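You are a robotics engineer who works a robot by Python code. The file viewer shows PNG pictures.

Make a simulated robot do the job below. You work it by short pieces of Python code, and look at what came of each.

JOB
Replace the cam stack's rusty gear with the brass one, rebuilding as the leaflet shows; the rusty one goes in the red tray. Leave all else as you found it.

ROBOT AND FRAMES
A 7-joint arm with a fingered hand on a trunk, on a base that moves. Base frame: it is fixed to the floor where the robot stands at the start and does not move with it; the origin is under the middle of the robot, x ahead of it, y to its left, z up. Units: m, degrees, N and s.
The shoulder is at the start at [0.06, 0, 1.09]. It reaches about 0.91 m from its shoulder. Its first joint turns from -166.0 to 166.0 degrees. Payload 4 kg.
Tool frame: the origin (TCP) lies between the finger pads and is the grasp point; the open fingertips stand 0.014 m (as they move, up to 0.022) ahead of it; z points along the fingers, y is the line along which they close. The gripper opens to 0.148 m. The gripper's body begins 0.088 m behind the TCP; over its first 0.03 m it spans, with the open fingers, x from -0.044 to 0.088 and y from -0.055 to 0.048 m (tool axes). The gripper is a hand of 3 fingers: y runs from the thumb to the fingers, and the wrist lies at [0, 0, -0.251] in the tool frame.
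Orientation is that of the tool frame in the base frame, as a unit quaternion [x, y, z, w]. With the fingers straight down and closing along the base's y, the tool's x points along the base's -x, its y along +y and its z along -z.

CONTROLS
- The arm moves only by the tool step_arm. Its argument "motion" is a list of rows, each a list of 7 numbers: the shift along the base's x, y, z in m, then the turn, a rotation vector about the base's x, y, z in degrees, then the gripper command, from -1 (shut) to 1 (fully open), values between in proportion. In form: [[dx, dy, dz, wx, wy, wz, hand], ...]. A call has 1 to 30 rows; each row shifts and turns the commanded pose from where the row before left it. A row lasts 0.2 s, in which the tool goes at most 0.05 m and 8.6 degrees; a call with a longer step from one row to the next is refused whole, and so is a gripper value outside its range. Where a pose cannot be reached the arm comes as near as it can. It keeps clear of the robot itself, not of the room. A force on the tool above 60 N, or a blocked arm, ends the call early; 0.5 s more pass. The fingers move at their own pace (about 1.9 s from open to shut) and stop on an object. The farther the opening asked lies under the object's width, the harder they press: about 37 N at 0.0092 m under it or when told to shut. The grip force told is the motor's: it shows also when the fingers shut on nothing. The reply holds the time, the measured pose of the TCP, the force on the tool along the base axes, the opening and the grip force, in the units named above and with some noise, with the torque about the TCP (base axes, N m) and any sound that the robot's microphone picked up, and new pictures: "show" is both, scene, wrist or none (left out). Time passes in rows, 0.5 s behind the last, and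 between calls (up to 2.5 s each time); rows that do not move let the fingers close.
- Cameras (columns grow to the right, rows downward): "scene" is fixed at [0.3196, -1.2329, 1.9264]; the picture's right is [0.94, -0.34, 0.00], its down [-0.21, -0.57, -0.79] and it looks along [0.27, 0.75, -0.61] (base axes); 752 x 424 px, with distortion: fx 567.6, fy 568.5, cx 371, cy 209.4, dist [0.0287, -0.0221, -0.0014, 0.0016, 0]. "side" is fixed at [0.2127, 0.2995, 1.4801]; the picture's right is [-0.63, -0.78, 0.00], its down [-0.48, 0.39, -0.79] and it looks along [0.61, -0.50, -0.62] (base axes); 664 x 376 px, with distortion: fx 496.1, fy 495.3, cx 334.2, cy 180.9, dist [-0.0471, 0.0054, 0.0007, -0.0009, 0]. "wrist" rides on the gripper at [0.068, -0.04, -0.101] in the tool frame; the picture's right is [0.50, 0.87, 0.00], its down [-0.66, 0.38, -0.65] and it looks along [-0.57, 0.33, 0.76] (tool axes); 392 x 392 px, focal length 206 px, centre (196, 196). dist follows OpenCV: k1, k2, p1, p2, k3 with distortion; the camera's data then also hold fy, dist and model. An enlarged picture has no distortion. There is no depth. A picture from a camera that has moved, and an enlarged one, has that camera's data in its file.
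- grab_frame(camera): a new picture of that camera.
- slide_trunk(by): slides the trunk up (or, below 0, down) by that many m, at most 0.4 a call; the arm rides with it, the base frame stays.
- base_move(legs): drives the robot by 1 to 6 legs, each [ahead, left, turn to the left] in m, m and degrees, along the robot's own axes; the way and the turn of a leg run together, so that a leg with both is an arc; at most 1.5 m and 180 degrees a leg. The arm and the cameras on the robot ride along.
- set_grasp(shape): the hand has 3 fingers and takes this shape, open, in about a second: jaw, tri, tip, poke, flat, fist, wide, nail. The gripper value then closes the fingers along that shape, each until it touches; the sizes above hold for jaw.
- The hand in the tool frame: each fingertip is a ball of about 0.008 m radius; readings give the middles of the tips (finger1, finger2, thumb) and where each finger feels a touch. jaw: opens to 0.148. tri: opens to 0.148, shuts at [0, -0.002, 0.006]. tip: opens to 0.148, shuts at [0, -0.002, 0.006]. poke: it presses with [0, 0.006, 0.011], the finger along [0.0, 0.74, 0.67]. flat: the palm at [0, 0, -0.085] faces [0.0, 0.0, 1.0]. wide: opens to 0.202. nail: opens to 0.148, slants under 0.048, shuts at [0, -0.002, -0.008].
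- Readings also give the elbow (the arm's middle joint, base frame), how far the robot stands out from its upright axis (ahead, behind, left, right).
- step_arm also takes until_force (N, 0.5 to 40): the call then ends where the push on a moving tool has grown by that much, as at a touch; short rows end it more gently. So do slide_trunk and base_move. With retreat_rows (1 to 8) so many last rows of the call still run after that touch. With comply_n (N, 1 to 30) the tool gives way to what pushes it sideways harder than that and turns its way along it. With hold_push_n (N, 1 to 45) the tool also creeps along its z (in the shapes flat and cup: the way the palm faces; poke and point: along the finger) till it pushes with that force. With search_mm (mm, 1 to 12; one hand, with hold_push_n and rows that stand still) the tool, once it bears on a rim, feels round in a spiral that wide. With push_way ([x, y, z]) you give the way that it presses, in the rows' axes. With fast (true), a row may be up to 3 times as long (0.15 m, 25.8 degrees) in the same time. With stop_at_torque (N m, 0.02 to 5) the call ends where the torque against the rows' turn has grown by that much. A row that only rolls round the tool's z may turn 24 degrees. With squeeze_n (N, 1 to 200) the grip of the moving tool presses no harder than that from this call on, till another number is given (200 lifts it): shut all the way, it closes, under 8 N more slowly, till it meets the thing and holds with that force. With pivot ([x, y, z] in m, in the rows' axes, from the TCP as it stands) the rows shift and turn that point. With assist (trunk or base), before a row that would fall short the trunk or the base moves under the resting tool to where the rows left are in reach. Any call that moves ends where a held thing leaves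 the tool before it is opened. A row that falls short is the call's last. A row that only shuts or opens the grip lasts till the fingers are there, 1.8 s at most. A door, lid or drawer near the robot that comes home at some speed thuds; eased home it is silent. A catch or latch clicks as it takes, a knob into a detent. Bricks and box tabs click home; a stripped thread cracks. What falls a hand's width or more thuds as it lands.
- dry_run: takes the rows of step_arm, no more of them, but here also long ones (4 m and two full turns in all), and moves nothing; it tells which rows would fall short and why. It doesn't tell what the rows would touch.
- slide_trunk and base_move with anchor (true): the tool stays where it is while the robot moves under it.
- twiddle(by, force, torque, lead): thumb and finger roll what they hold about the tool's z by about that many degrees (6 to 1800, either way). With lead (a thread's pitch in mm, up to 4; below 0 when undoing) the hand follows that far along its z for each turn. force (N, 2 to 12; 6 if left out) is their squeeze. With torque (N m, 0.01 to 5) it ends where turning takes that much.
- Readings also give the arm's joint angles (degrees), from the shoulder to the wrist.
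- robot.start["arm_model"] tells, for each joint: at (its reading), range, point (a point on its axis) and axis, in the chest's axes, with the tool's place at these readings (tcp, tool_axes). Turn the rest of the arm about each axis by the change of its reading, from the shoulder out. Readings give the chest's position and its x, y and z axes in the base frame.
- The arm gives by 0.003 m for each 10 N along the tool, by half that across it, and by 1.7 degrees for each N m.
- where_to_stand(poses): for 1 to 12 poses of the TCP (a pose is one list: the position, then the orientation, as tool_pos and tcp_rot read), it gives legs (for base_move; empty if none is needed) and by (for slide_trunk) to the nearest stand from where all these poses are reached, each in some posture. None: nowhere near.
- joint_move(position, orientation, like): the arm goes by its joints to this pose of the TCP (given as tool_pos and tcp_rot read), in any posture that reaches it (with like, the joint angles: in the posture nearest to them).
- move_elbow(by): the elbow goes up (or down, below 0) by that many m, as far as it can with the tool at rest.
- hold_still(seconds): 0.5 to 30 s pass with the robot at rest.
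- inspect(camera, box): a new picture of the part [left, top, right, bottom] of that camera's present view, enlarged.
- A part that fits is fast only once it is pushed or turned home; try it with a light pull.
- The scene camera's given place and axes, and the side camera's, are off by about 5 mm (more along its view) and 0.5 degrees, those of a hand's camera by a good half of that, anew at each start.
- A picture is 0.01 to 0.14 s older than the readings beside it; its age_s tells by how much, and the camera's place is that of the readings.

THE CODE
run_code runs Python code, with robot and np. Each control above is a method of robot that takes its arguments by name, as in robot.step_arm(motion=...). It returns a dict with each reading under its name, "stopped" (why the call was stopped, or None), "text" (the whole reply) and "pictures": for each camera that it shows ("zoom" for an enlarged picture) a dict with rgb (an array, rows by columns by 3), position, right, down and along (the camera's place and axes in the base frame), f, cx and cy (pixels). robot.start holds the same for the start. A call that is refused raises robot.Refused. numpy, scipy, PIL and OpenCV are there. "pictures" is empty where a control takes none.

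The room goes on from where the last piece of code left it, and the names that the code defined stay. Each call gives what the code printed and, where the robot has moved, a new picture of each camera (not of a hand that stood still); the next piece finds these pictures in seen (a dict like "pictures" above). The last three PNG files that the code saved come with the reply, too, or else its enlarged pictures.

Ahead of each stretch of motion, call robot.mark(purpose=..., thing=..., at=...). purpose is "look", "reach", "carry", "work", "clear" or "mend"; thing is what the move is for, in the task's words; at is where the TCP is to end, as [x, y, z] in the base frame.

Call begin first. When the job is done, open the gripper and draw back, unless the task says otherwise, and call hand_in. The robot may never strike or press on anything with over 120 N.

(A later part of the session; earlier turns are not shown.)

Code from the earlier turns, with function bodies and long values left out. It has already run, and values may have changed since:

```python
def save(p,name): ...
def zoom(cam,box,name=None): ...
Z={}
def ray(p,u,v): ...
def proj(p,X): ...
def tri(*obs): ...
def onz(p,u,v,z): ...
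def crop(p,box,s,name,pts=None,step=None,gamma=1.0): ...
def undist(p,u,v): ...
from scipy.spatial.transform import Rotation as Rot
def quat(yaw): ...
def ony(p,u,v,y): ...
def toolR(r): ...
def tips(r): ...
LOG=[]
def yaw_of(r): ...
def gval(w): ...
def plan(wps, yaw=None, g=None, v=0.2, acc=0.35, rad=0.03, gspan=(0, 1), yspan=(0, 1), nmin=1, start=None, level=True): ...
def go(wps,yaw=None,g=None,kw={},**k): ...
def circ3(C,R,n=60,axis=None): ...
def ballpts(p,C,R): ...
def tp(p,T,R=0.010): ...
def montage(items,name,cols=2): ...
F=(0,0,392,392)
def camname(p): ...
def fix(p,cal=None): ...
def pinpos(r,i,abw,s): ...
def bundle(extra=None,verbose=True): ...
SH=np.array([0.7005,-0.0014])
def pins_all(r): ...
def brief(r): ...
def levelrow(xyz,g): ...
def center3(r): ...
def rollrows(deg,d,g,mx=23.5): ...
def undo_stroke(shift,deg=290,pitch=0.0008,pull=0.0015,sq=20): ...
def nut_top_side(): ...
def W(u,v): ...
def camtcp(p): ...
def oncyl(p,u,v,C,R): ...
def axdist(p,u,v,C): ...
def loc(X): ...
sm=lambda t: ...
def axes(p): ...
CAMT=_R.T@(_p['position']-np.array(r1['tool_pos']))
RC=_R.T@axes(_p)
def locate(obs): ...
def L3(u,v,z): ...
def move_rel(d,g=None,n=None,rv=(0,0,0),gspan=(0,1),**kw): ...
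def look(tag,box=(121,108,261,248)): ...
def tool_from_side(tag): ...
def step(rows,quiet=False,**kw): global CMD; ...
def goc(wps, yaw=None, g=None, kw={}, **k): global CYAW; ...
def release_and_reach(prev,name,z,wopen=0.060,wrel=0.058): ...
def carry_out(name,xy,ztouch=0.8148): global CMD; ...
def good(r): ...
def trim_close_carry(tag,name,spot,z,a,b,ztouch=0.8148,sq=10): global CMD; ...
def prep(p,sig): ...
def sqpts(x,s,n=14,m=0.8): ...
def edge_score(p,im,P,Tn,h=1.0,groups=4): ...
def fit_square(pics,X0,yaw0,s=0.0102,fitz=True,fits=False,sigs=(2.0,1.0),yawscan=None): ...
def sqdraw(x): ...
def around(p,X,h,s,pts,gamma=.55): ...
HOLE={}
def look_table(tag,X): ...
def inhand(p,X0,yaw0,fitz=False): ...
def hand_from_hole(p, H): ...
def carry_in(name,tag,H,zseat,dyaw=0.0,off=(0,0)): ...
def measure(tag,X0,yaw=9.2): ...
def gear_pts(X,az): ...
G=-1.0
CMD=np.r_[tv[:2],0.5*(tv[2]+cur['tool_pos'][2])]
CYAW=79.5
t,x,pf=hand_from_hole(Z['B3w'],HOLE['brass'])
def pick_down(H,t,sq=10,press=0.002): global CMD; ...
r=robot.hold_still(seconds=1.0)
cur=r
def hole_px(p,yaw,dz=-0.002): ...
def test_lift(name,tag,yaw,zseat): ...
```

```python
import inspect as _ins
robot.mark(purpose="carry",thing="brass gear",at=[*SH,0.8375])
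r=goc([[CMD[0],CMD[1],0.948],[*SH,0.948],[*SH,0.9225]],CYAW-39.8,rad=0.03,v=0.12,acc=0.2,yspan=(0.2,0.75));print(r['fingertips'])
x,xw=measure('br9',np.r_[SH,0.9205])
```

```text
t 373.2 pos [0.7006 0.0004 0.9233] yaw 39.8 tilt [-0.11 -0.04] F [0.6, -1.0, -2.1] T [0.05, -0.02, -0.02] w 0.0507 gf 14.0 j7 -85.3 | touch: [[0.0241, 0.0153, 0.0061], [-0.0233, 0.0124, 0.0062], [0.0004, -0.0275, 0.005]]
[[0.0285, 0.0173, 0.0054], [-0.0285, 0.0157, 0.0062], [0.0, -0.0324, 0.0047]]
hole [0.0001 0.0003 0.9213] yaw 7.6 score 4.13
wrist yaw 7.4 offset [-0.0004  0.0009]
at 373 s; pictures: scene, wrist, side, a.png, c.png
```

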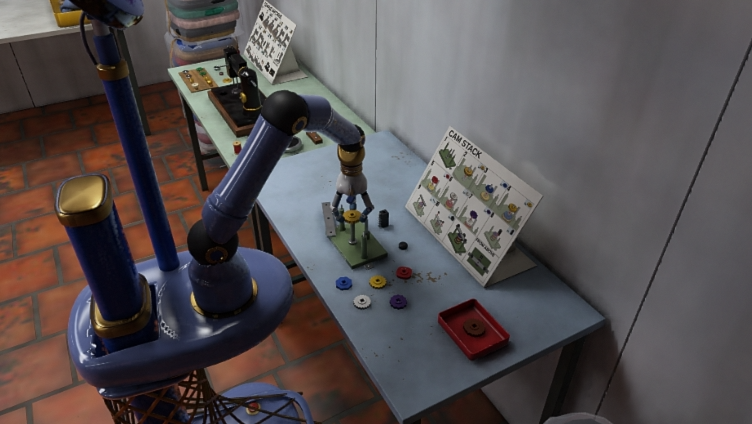

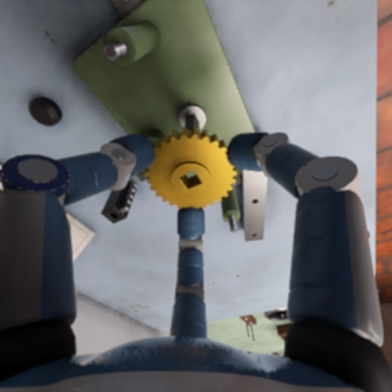

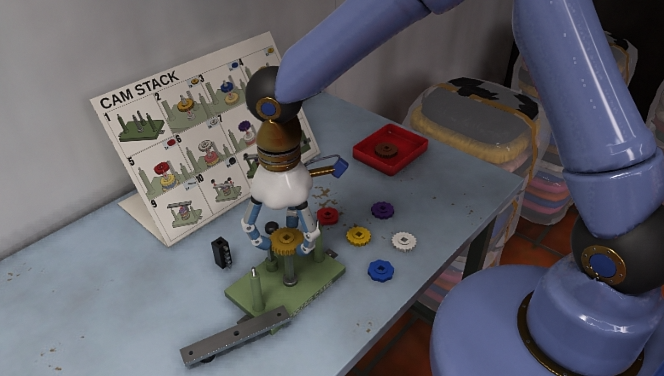

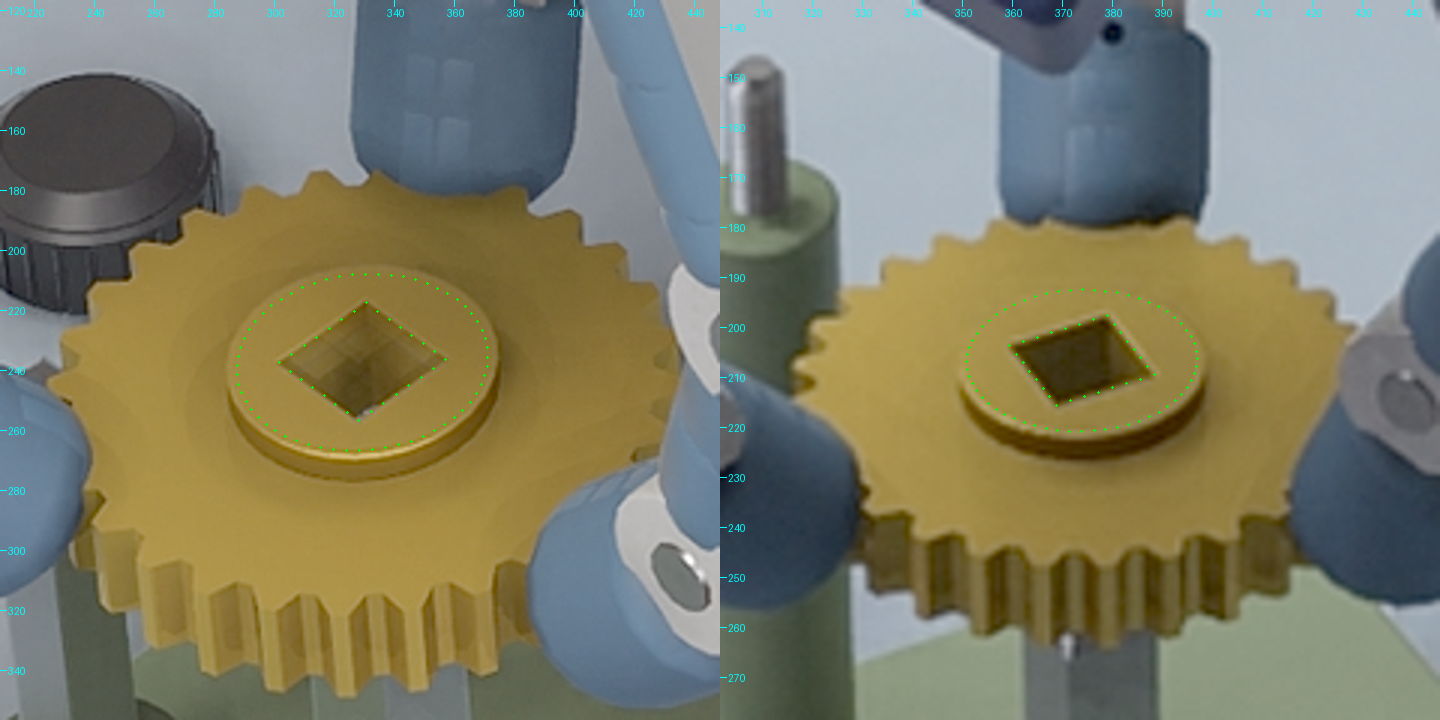

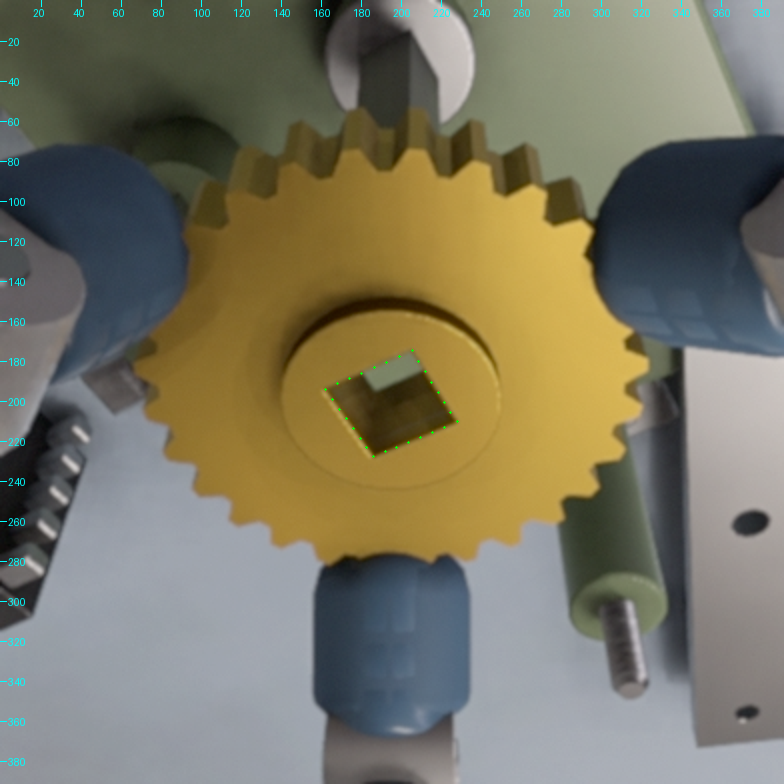

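```python
def slide_down(x,ztarget,force=3.5,over=0.002):
    global CYAW,CMD
    d=SH-x[:2];dy=9.2-x[3];dz=CMD[2]-(ztarget-over)
    rows=[[*(d*0.6),-0.002,0,0,dy*0.6,G],[*(d*0.4),-0.003,0,0,dy*0.4,G]]
    rem=dz-0.005;n=int(np.ceil(rem/0.005))
    rows+=[[0,0,-rem/n,0,0,0,G]]*n
    CYAW+=dy
    r=step(rows,until_force=force);print(r['fingertips'])
    return r
r=slide_down(x,0.8375)
look('br10')
```

```text
t 377.8 pos [ 0.7008 -0.0007  0.8388] yaw 41.5 tilt [ 0.04 -0.11] F [-0.9, -0.8, -1.4] T [0.0, -0.01, 0.0] w 0.0505 gf 13.8 j7 -81.5 STOP stopped in row 19: the force on the tool changed by as much as was asked; the commanded pose now lies on the row's line, as far along as the tool got | touch: [[0.0237, 0.0155, 0.0062], [-0.0232, 0.0146, 0.0057], [-0.0002, -0.0261, 0.0046]]
[[0.0296, 0.0168, 0.0057], [-0.0287, 0.0175, 0.0061], [-0.0002, -0.031, 0.0049]]
at 378 s; pictures: scene, wrist, side, a.png, b.png, c.png
```

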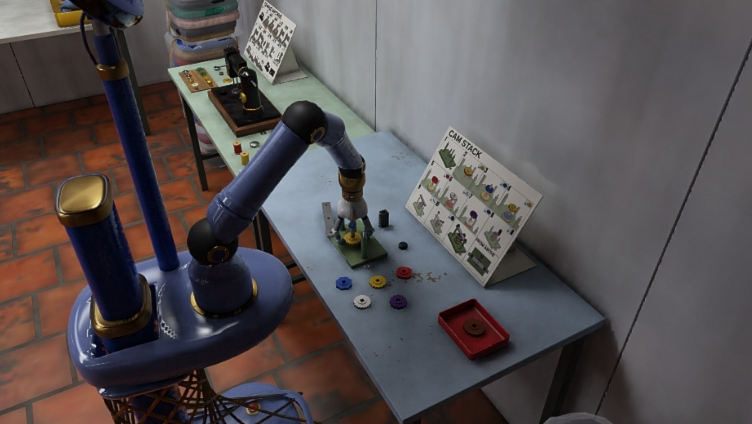

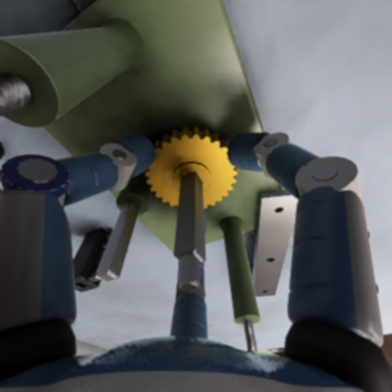

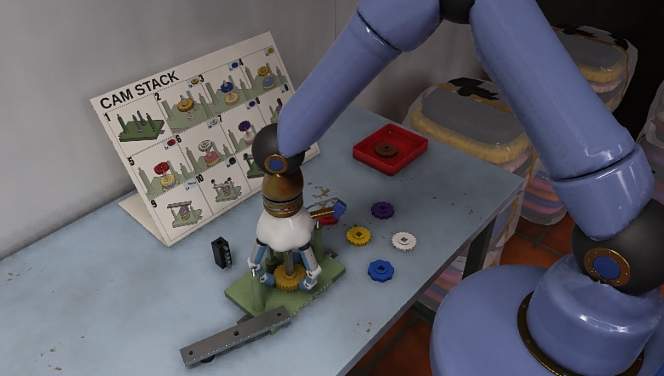

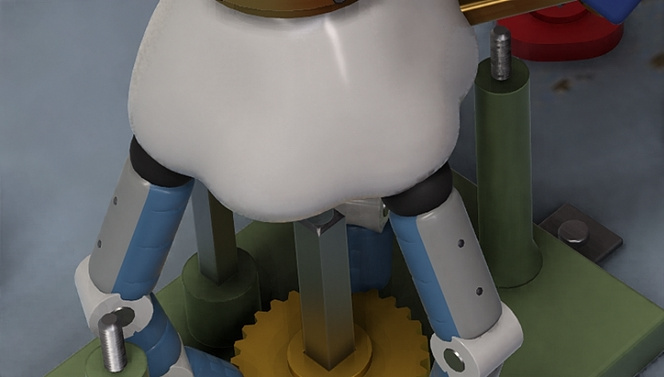

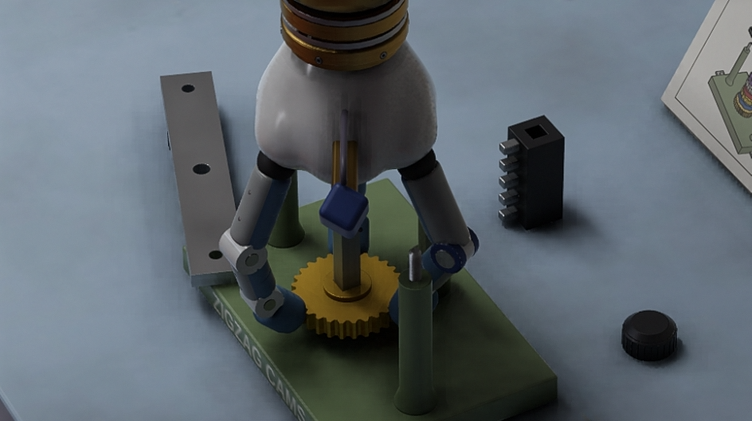

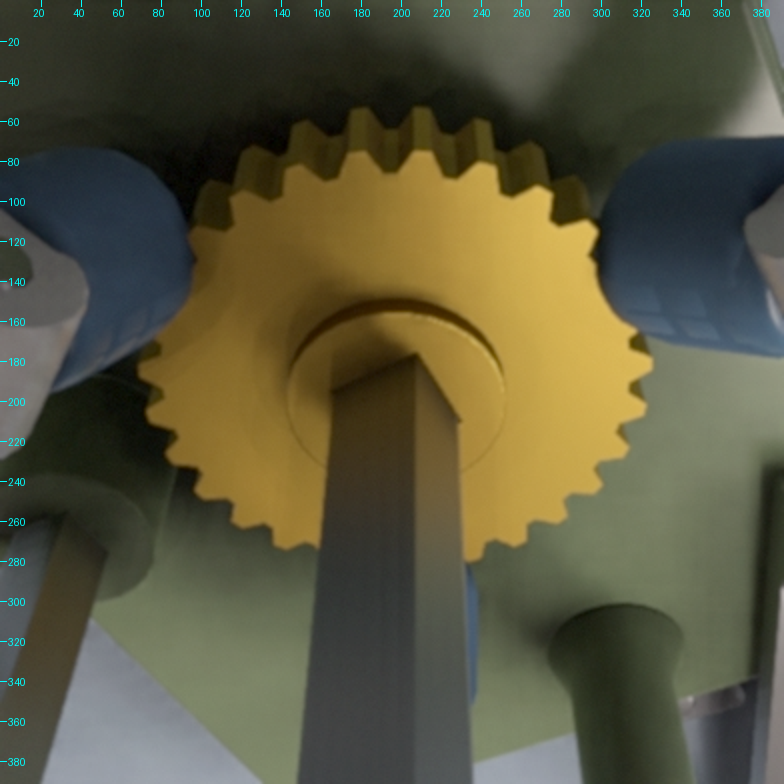

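```python
print(CMD,CYAW)
p=zoom('scene',[400,120,550,290],'a.png')
p=zoom('side',[85,25,325,250],'b.png')
ps,pc=fix(Z['br10s']),fix(Z['br10c'])
montage([around(pc,np.r_[SH,0.836],72,5,np.vstack([circ3(np.r_[SH,0.836],0.012),circ3(np.r_[SH,0.833],0.0275)])),around(ps,np.r_[SH,0.845],120,3,np.vstack([circ3(np.r_[SH,0.836],0.012),circ3(np.r_[SH,0.833],0.0275)]))],'c.png')
```

```text
[ 0.7005 -0.0017  0.8388] 41.30233310697816
at 378 s; pictures: a.png, b.png, c.png
```

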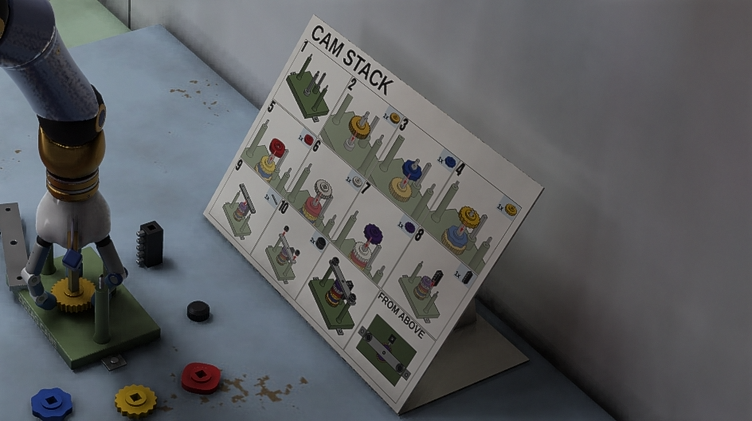

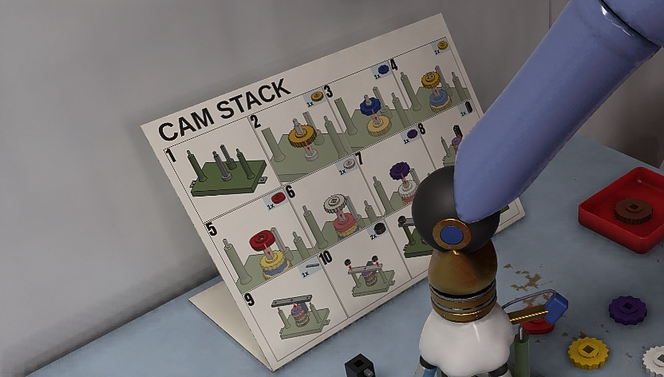

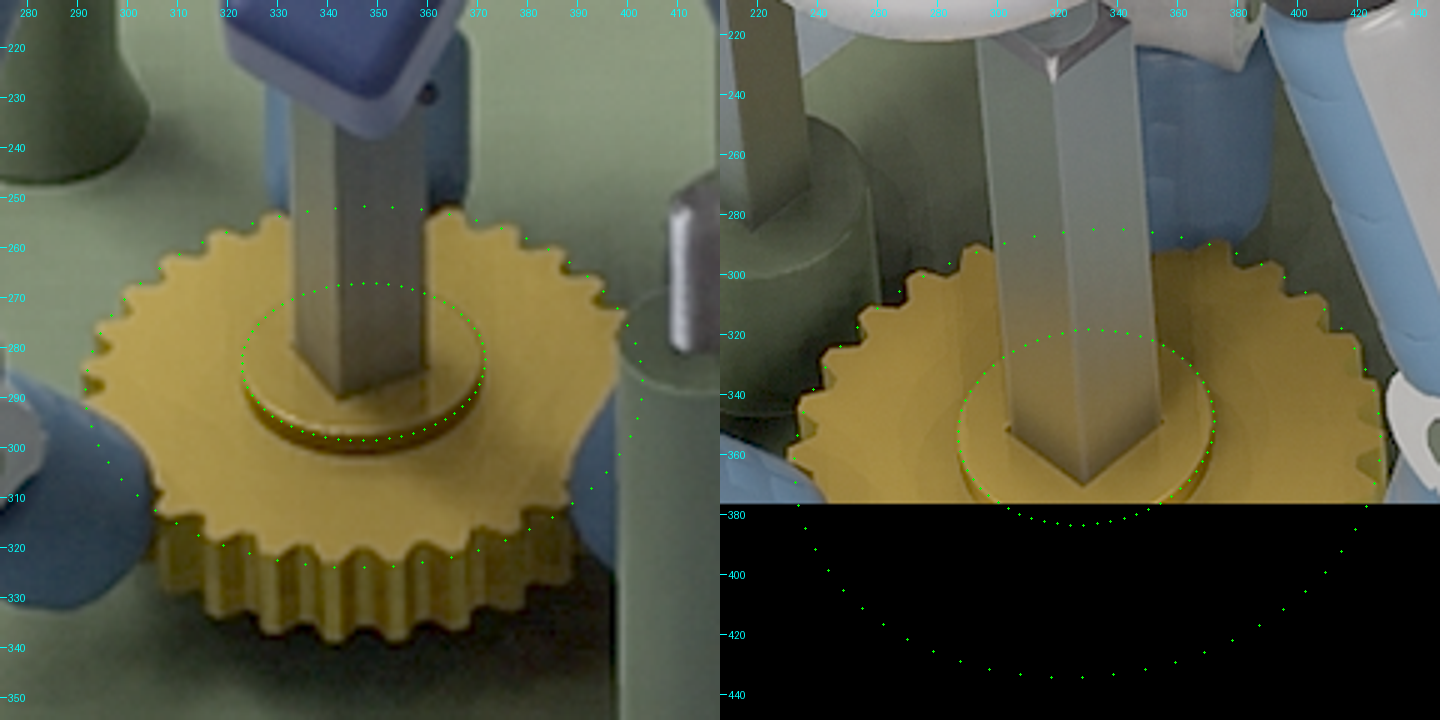

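```python
def release_and_fetch(prev,name,H,wrel=0.060,wopen=0.060,ztrav=0.94,zh=0.822):
    robot.mark(purpose="clear",thing=prev,at=[CMD[0],CMD[1],ztrav])
    step([[0,0,0,0,0,0,gval(wrel)]],quiet=True);print('released',cur['width'],cur['wrist_force'],cur.get('touch'))
    robot.mark(purpose="reach",thing=name,at=[H[0],H[1],0.813])
    r=goc([[CMD[0],CMD[1],ztrav],[H[0],H[1],ztrav],[H[0],H[1],zh]],39.2+H[3]-9.2,gval(wopen) if abs(wopen-wrel)>0.003 else None,rad=0.025,gspan=(0.35,0.6),yspan=(0.3,0.7))
    print(r['fingertips']);return r
H=HOLE['blue']
r=release_and_fetch('brass gear','blue cam',H,wrel=0.066)
look_table('bl1',H[:3])
t,x,pf=hand_from_hole(Z['bl1w'],H);print(t,H[:3]-t,x)
```

```text
released 0.0656 [-0.2, 0.7, 0.2] None
t 382.3 pos [ 0.6279 -0.1441  0.8213] yaw 39.9 tilt [-0.03 -0.25] F [-1.1, -0.3, 0.3] T [-0.04, 0.01, 0.02] w 0.0592 gf 0.1 j7 -91.5
[[0.0328, 0.0195, 0.0059], [-0.0328, 0.0187, 0.0055], [0.0, -0.0379, 0.0052]]
[ 0.6268 -0.1458  0.8188] [-0.0005 -0.0005 -0.0075] [ 0.6254 -0.1463  0.8113 10.0739  0.0103]
at 382 s; pictures: scene, wrist, side, a.png, b.png, c.png
```

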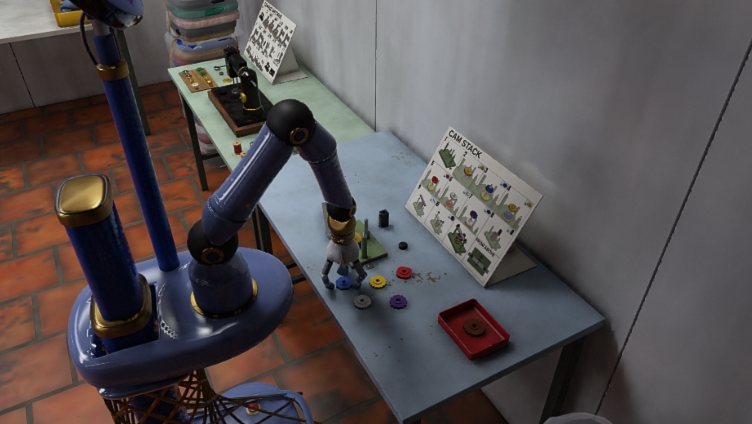

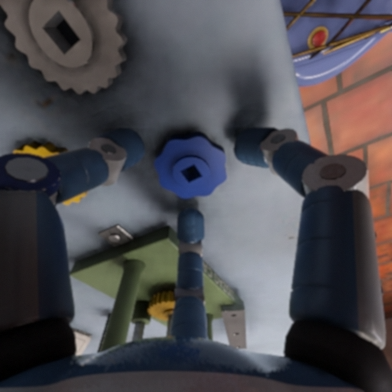

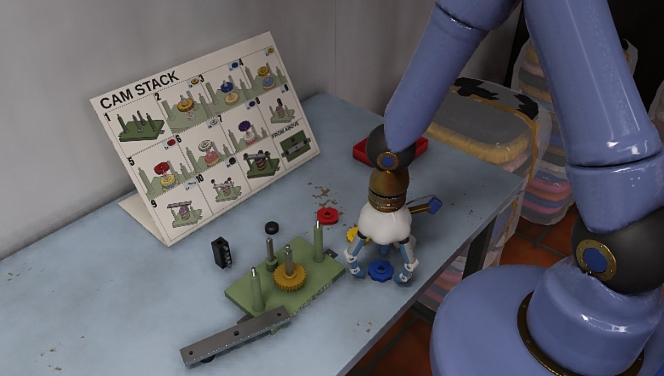

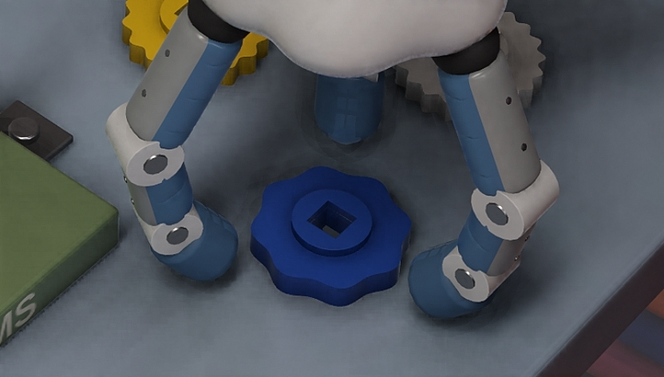

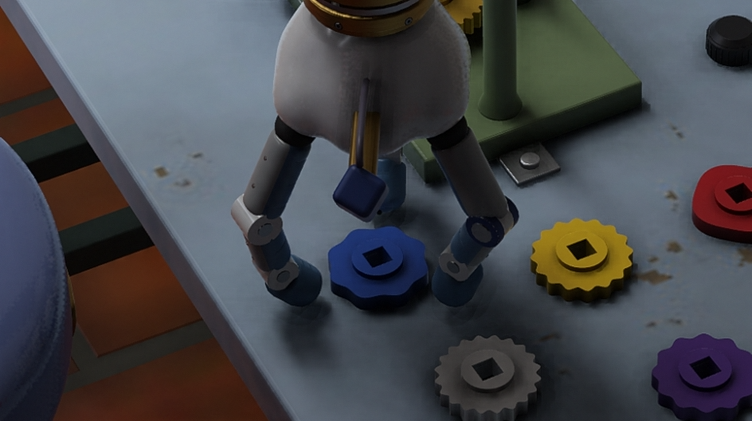

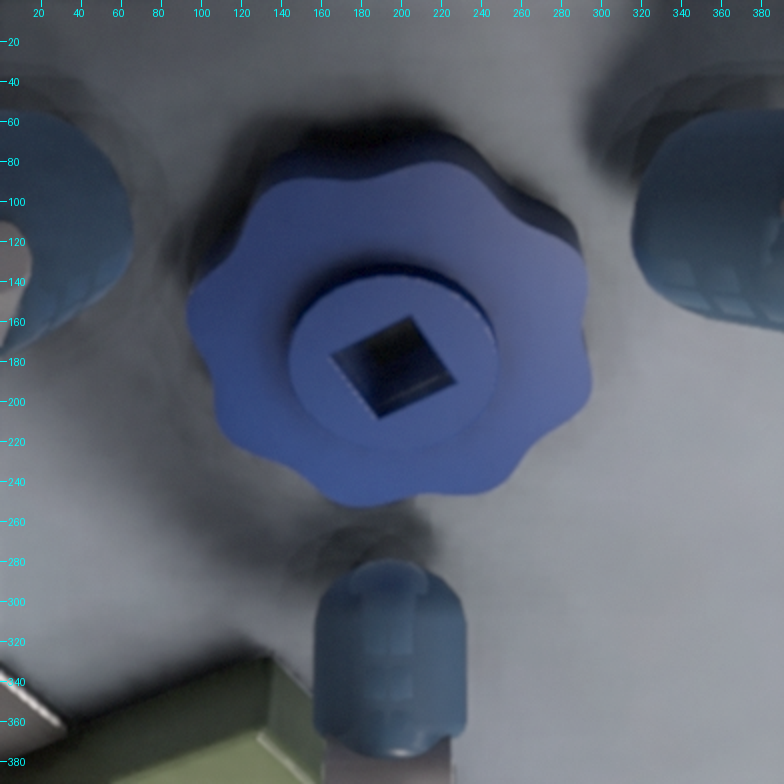

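```python
r=pick_down(H,t,sq=9,press=0.002)
r=robot.hold_still(seconds=0.8);cur=r;brief(r);print(r['fingertips'])
look_table('bl2',H[:3]);print(hole_px(Z['bl2w'],H[3]))
```

```text
t 384.1 pos [ 0.6261 -0.147   0.8155] yaw 39.9 tilt [ 0.25 -0.03] F [0.4, 0.0, 6.7] T [0.04, 0.05, 0.0] w 0.0609 gf 0.0 j7 -90.7 | touch: [[0.0323, 0.0203, 0.0153], [-0.0328, 0.0201, 0.0148], None] | a touch in row 4; it went on from row 8: 
[[0.033, 0.0187, 0.0052], [-0.0328, 0.0187, 0.0055], [0.0, -0.0379, 0.0052]]
t 385.2 pos [ 0.6259 -0.1467  0.816 ] yaw 39.9 tilt [-0.07 -0.15] F [-0.44, 0.44, 6.48] T [0.06, 0.02, -0.03] w 0.0395 gf 3.2 j7 -90.8 | touch: [[0.0259, 0.0151, 0.0134], [-0.0259, 0.0155, 0.0132], [-0.0002, -0.0234, 0.0124]]
[[0.0282, 0.0164, 0.0068], [-0.0277, 0.016, 0.007], [-0.0007, -0.0252, 0.0061]]
t 386.1 pos [ 0.6259 -0.1468  0.8153] yaw 39.9 tilt [ 0.08 -0.22] F [-0.67, 0.75, 5.17] T [0.03, 0.02, 0.02] w 0.0409 gf 8.7 j7 -90.6 | touch: [[0.0219, 0.0133, 0.0082], [-0.0235, 0.0142, 0.0086], [-0.0013, -0.0178, 0.0074]]
[[0.0263, 0.0146, 0.0056], [-0.0269, 0.0162, 0.0045], [0.0006, -0.0246, 0.0047]]
[211.4 209.5  11.2]
at 386 s; pictures: scene, wrist, side, a.png, b.png, c.png
```

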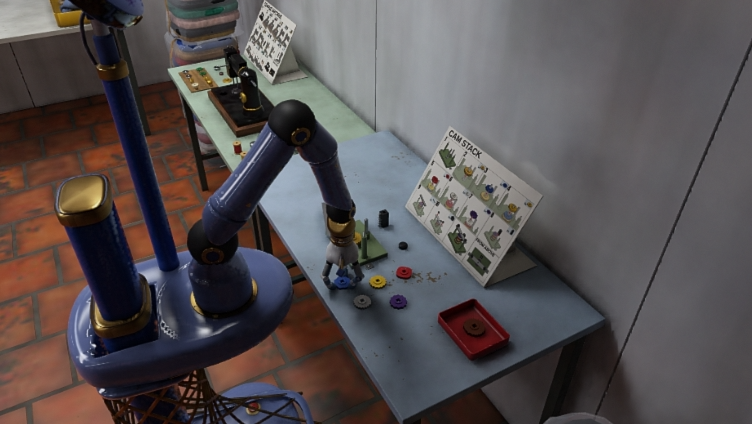

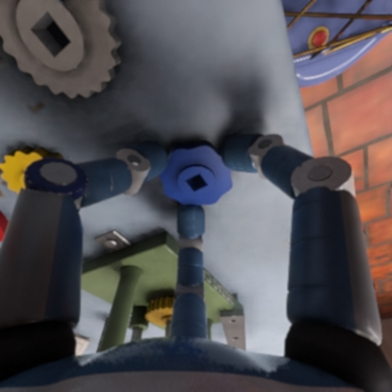

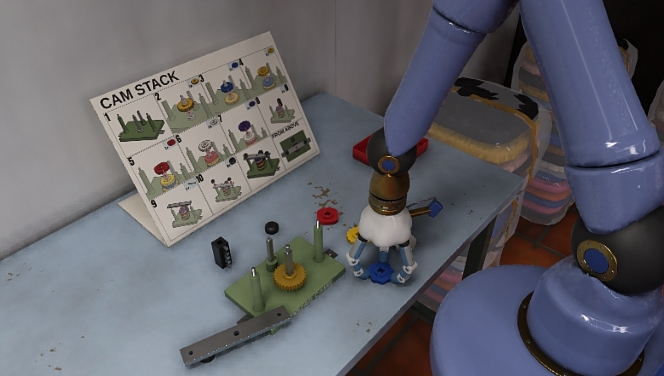

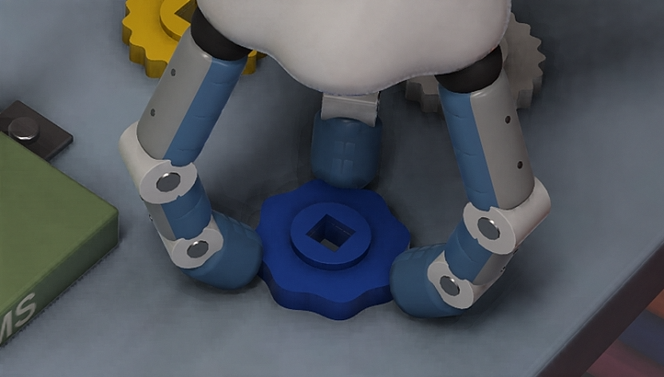

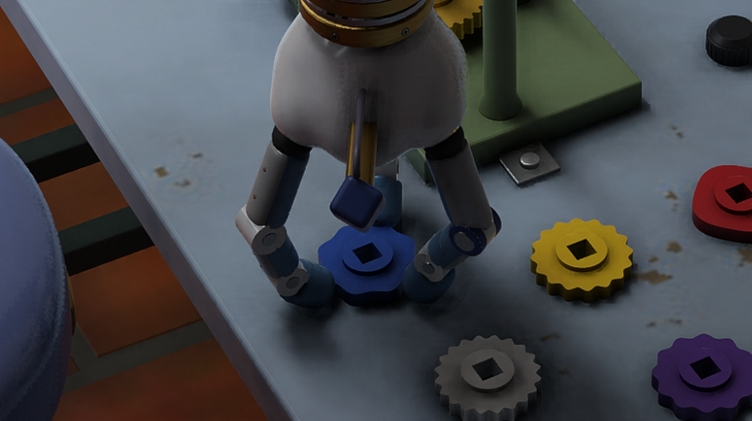

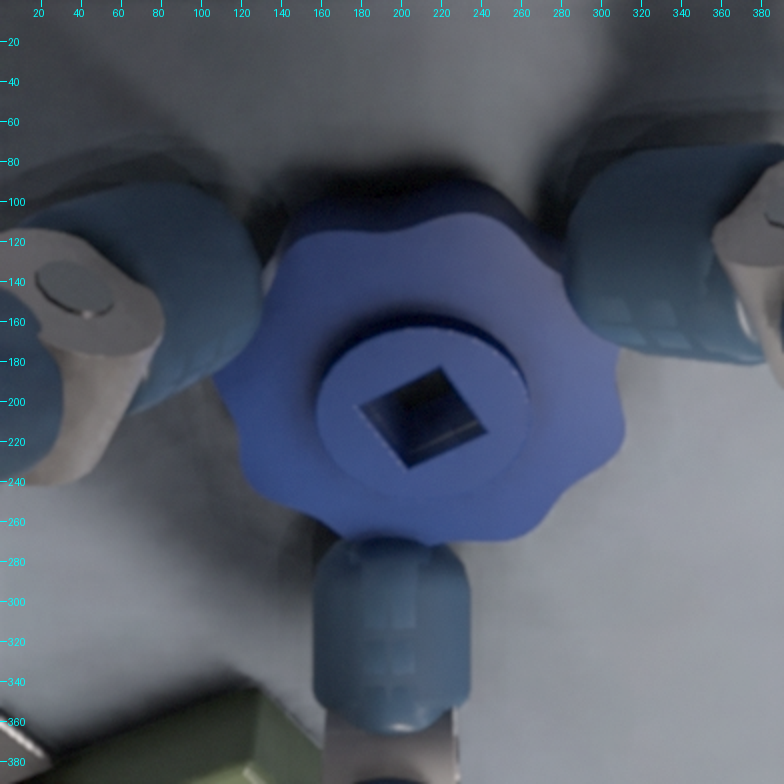

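```python
def first_lift(name,tag,yaw,zseat):
    robot.mark(purpose="carry",thing=name,at=[*SH,zseat])
    a=hole_px(zoom('wrist',[121,108,261,248]),yaw,dz=-0.004)
    r=step([[0,0,d,0,0,0,-1] for d in (0.002,0.004,0.006,0.004)]);print(r['fingertips'])
    Z[tag]=zoom('wrist',[121,108,261,248]);c=hole_px(Z[tag],yaw,dz=-0.004);print(a,c);crop(Z[tag],F,2,'c.png',gamma=.7)
    return a,c
a,c=first_lift('blue cam','bl3',H[3],0.850)
look_table('bl3',H[:3]+[0,0,0.012])
```

```text
t 387.1 pos [ 0.6266 -0.1448  0.8292] yaw 39.9 tilt [ 0.12 -0.32] F [0.0, 1.5, 0.9] T [0.02, 0.0, 0.01] w 0.0403 gf 8.6 j7 -92.2 | touch: [[0.0207, 0.0128, 0.007], [-0.0222, 0.013, 0.0064], [-0.0013, -0.0186, 0.0066]]
[[0.0263, 0.0146, 0.0056], [-0.0269, 0.0162, 0.0045], [0.0006, -0.0246, 0.0047]]
[211.5 209.5  11.2] [211.5 207.7  11.4]
at 387 s; pictures: scene, wrist, side, a.png, b.png, c.png
```

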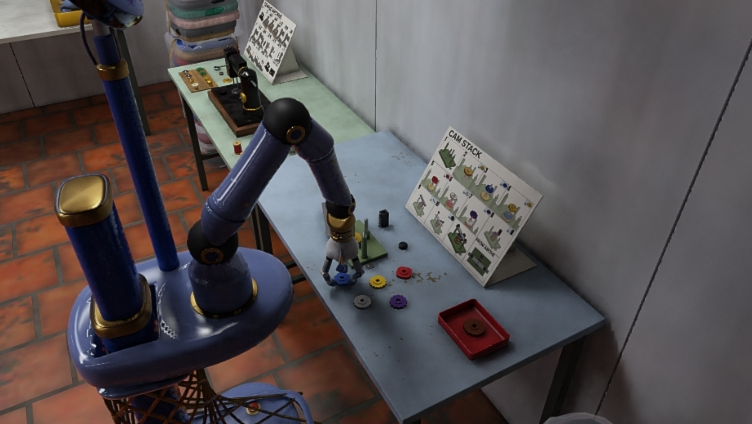

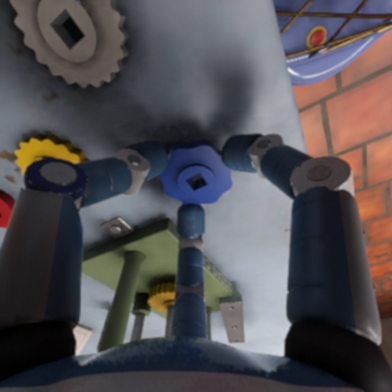

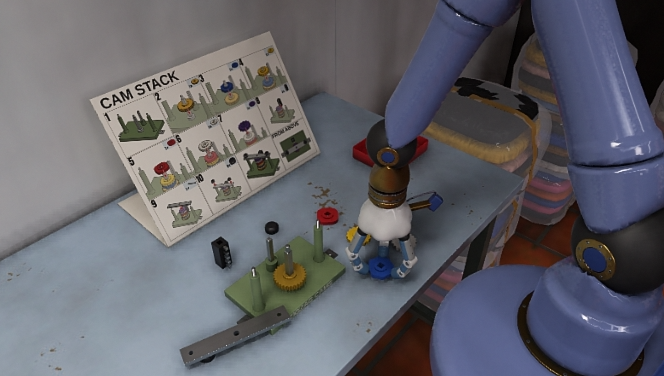

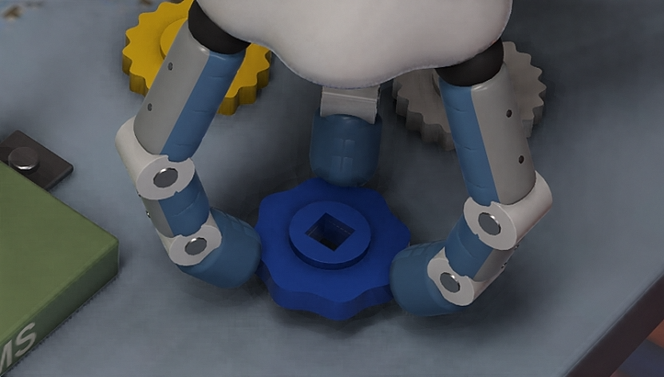

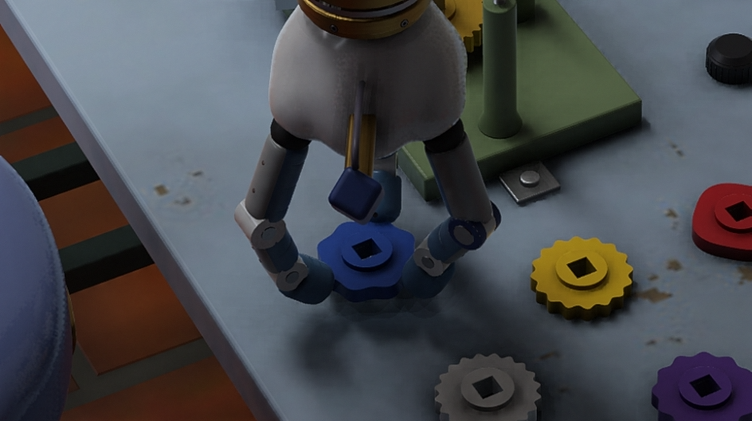

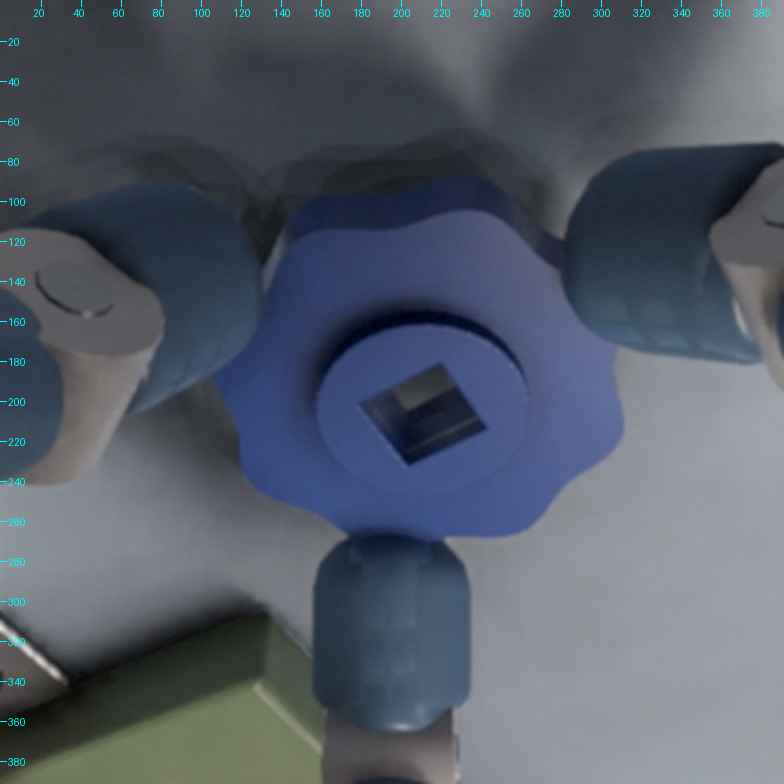

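```python
r=robot.hold_still(seconds=1.5);cur=r;brief(r);print(r['fingertips'])
Z['bl4']=zoom('wrist',[121,108,261,248]);print(c,hole_px(Z['bl4'],H[3],dz=-0.004))
# where the hole is, relative to the commanded TCP
ps,pc=fix(Z['bl3s']),fix(Z['bl3c'])
best=max((fit_square([ps,pc],np.r_[H[:2]+d,0.824],11,s=0.01035,sigs=(3.0,1.5,0.8)) for d in ([0,0],[-.002,.003],[-.004,.003],[-.002,.001])),key=lambda a:a[1])
print(best,CMD,best[0][:3]-CMD)
```

```text
t 388.6 pos [ 0.6266 -0.1449  0.8289] yaw 39.9 tilt [-0.03 -0.25] F [-0.13, -0.17, -0.18] T [-0.01, -0.03, 0.02] w 0.0403 gf 9.0 j7 -92.2 | touch: [[0.0215, 0.0132, 0.007], [-0.0224, 0.013, 0.0071], [-0.0016, -0.0179, 0.0071]]
[[0.0263, 0.0146, 0.0056], [-0.0269, 0.0162, 0.0045], [0.0006, -0.0246, 0.0047]]
[211.5 207.7  11.4] [211.5 207.7  11.4]
(array([ 0.6232, -0.1416,  0.8247, 10.9607,  0.0103]), np.float64(3.9781808853149414)) [ 0.6263 -0.1463  0.8285] [-0.0031  0.0047 -0.0038]
at 389 s; pictures: scene, wrist, side, 498_zoom.png
```

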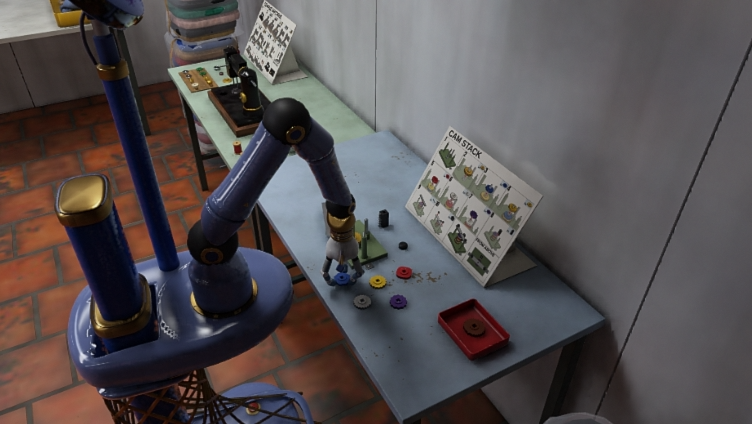

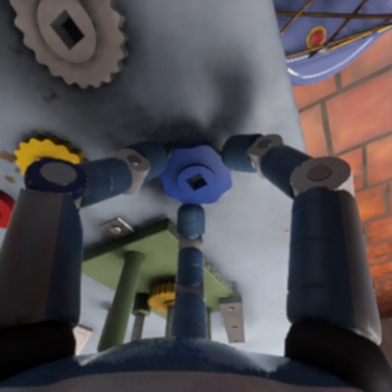

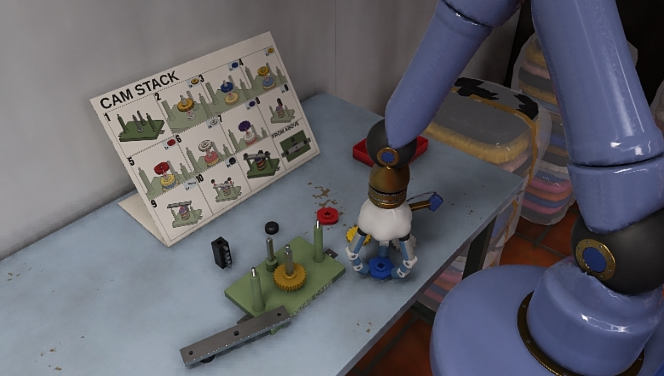

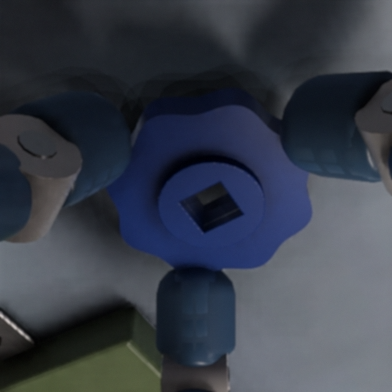

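```python
def carry_to_shaft(tag,xh,ztrav=0.947,zh=0.9195):
    off=xh[:3]-CMD;dy=9.2-xh[3];o=Rot.from_euler('z',dy,degrees=True).apply(off)
    xy=SH-o[:2]
    r=goc([[CMD[0],CMD[1],ztrav],[*xy,ztrav],[*xy,zh-o[2]]],CYAW+dy,rad=0.03,v=0.14,acc=0.22,yspan=(0.2,0.75));print(r['fingertips'])
    return measure(tag,np.r_[SH,zh])
x,xw=carry_to_shaft('bl5',best[0]);print(CMD,CYAW)
```

```text
t 391.3 pos [ 0.6651 -0.0746  0.9475] yaw 38.3 tilt [ 0.04 -0.11] F [0.7, 0.1, -0.3] T [0.0, 0.05, -0.01] w 0.0205 gf 0.0 j7 -94.7 STOP stopped in row 12: the held thing left the tool; the commanded pose is now the measured one | heard: thud, thud
CMD reset
[[0.0171, 0.0098, 0.006], [-0.0173, 0.0096, 0.0061], [-0.0004, -0.0146, 0.0053]]
hole [0.0126 0.0117 0.9381] yaw 68.1 score 2.7
wrist yaw -11.0 offset [-0.0214 -0.0476]
[ 0.6651 -0.0746  0.9475] 37.82193380153378
at 393 s; pictures: scene, wrist, side, a.png, c.png
```

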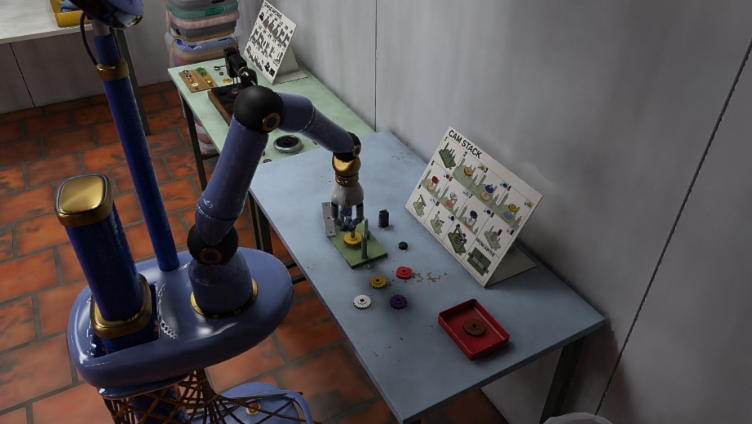

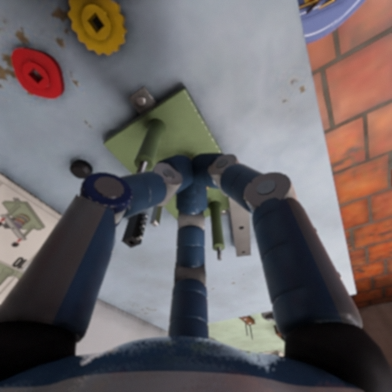

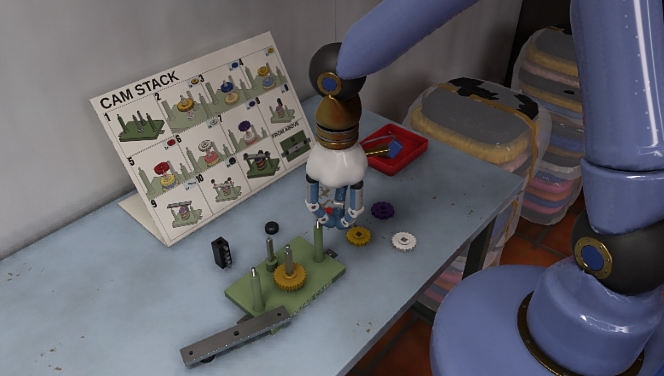

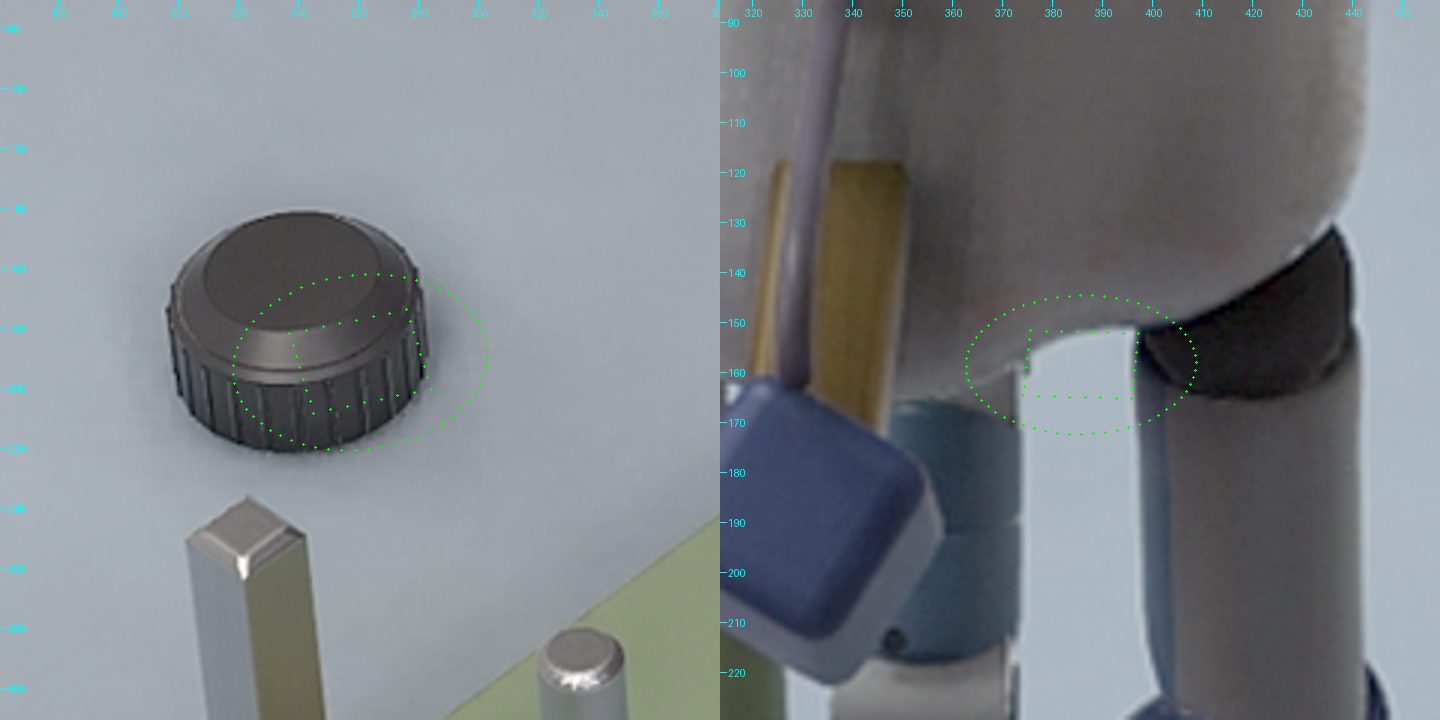

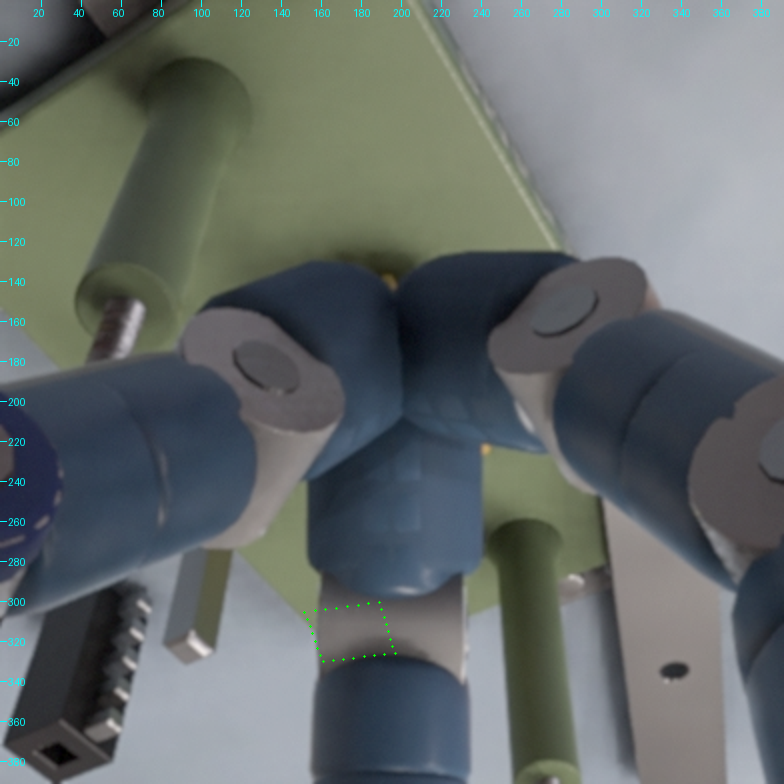

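```python
p1=zoom('scene',[200,200,460,424],'a.png')
p2=zoom('side',[380,180,664,376],'b.png')
p3=zoom('wrist',[260,0,392,260],'c.png')
print(LOG[-1]['text'])
```

```text
t: 391.3
tool_pos: [0.6651, -0.0746, 0.9475]
tcp_rot: [-0.328, 0.945, -0.001, 0.0]
wrist_force: [0.7, 0.1, -0.3]
torque: [0.0, 0.05, -0.01]
width: 0.0205
gripper_force: 0.0
shape: tri
fingertips: [[0.0171, 0.0098, 0.006], [-0.0173, 0.0096, 0.0061], [-0.0004, -0.0146, 0.0053]]
joint angles: [12.9, 18.8, 36.8, 120.2, -15.9, 45.5, -94.7]
elbow: [0.4444, -0.2082, 1.4013]
joints allow a turn about the tool's z of: [290.0, -120.0]
trunk travel left (down, up): [-0.526, 0.064]
robot x, y, heading: [0.2445, -0.1992, 0.0]
stands out: [0.474, 0.315, 0.329, 0.287]
chest position: [0.2487, -0.198, 1.0889]
chest axes: [[1.0, 0.0, -0.0005], [0.0, 1.0, -0.0005], [0.0005, 0.0005, 1.0]]
heard: thud, thud
stopped in row 12: the held thing left the tool; the commanded pose is now the measured one
at 394 s; pictures: a.png, b.png, c.png
```

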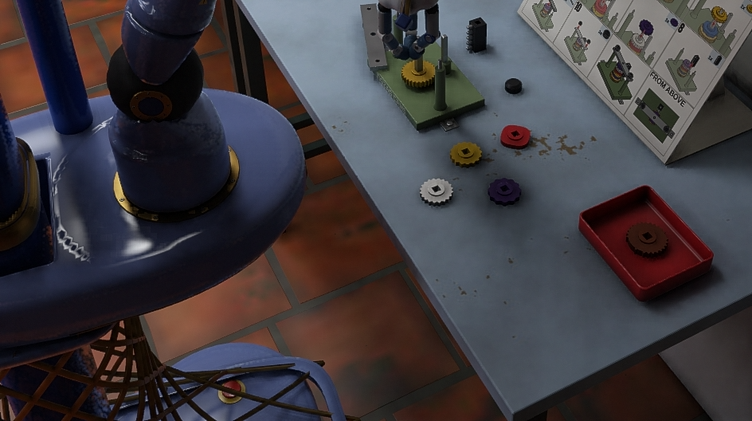

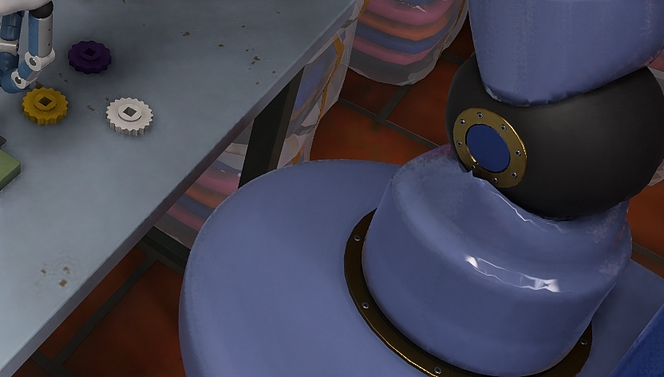

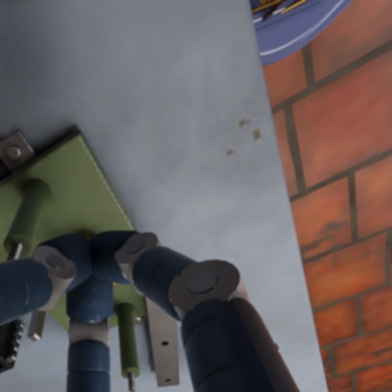

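```python
from PIL import Image
def tiles(cam,W_,H_,nx,ny):
    rows=[]
    for j in range(ny):
        row=[]
        for i in range(nx):
            b=[int(i*W_/nx),int(j*H_/ny),int((i+1)*W_/nx),int((j+1)*H_/ny)]
            p=robot.inspect(camera=cam,box=b)['pictures']['zoom']
            row.append(np.array(Image.fromarray(p['rgb']).resize((W_,H_))))
        rows.append(np.hstack(row))
    return np.vstack(rows)
A=tiles('scene',752,424,3,3);B=tiles('side',664,376,3,3);Cw=tiles('wrist',392,392,3,3)
gam=lambda a,g=0.65:(255*(a/255.)**g).astype(np.uint8)
Image.fromarray(gam(A)).save('a.png');Image.fromarray(gam(B)).save('b.png');Image.fromarray(gam(Cw)).save('c.png')
```

```text
at 394 s; pictures: b.png, c.png
```

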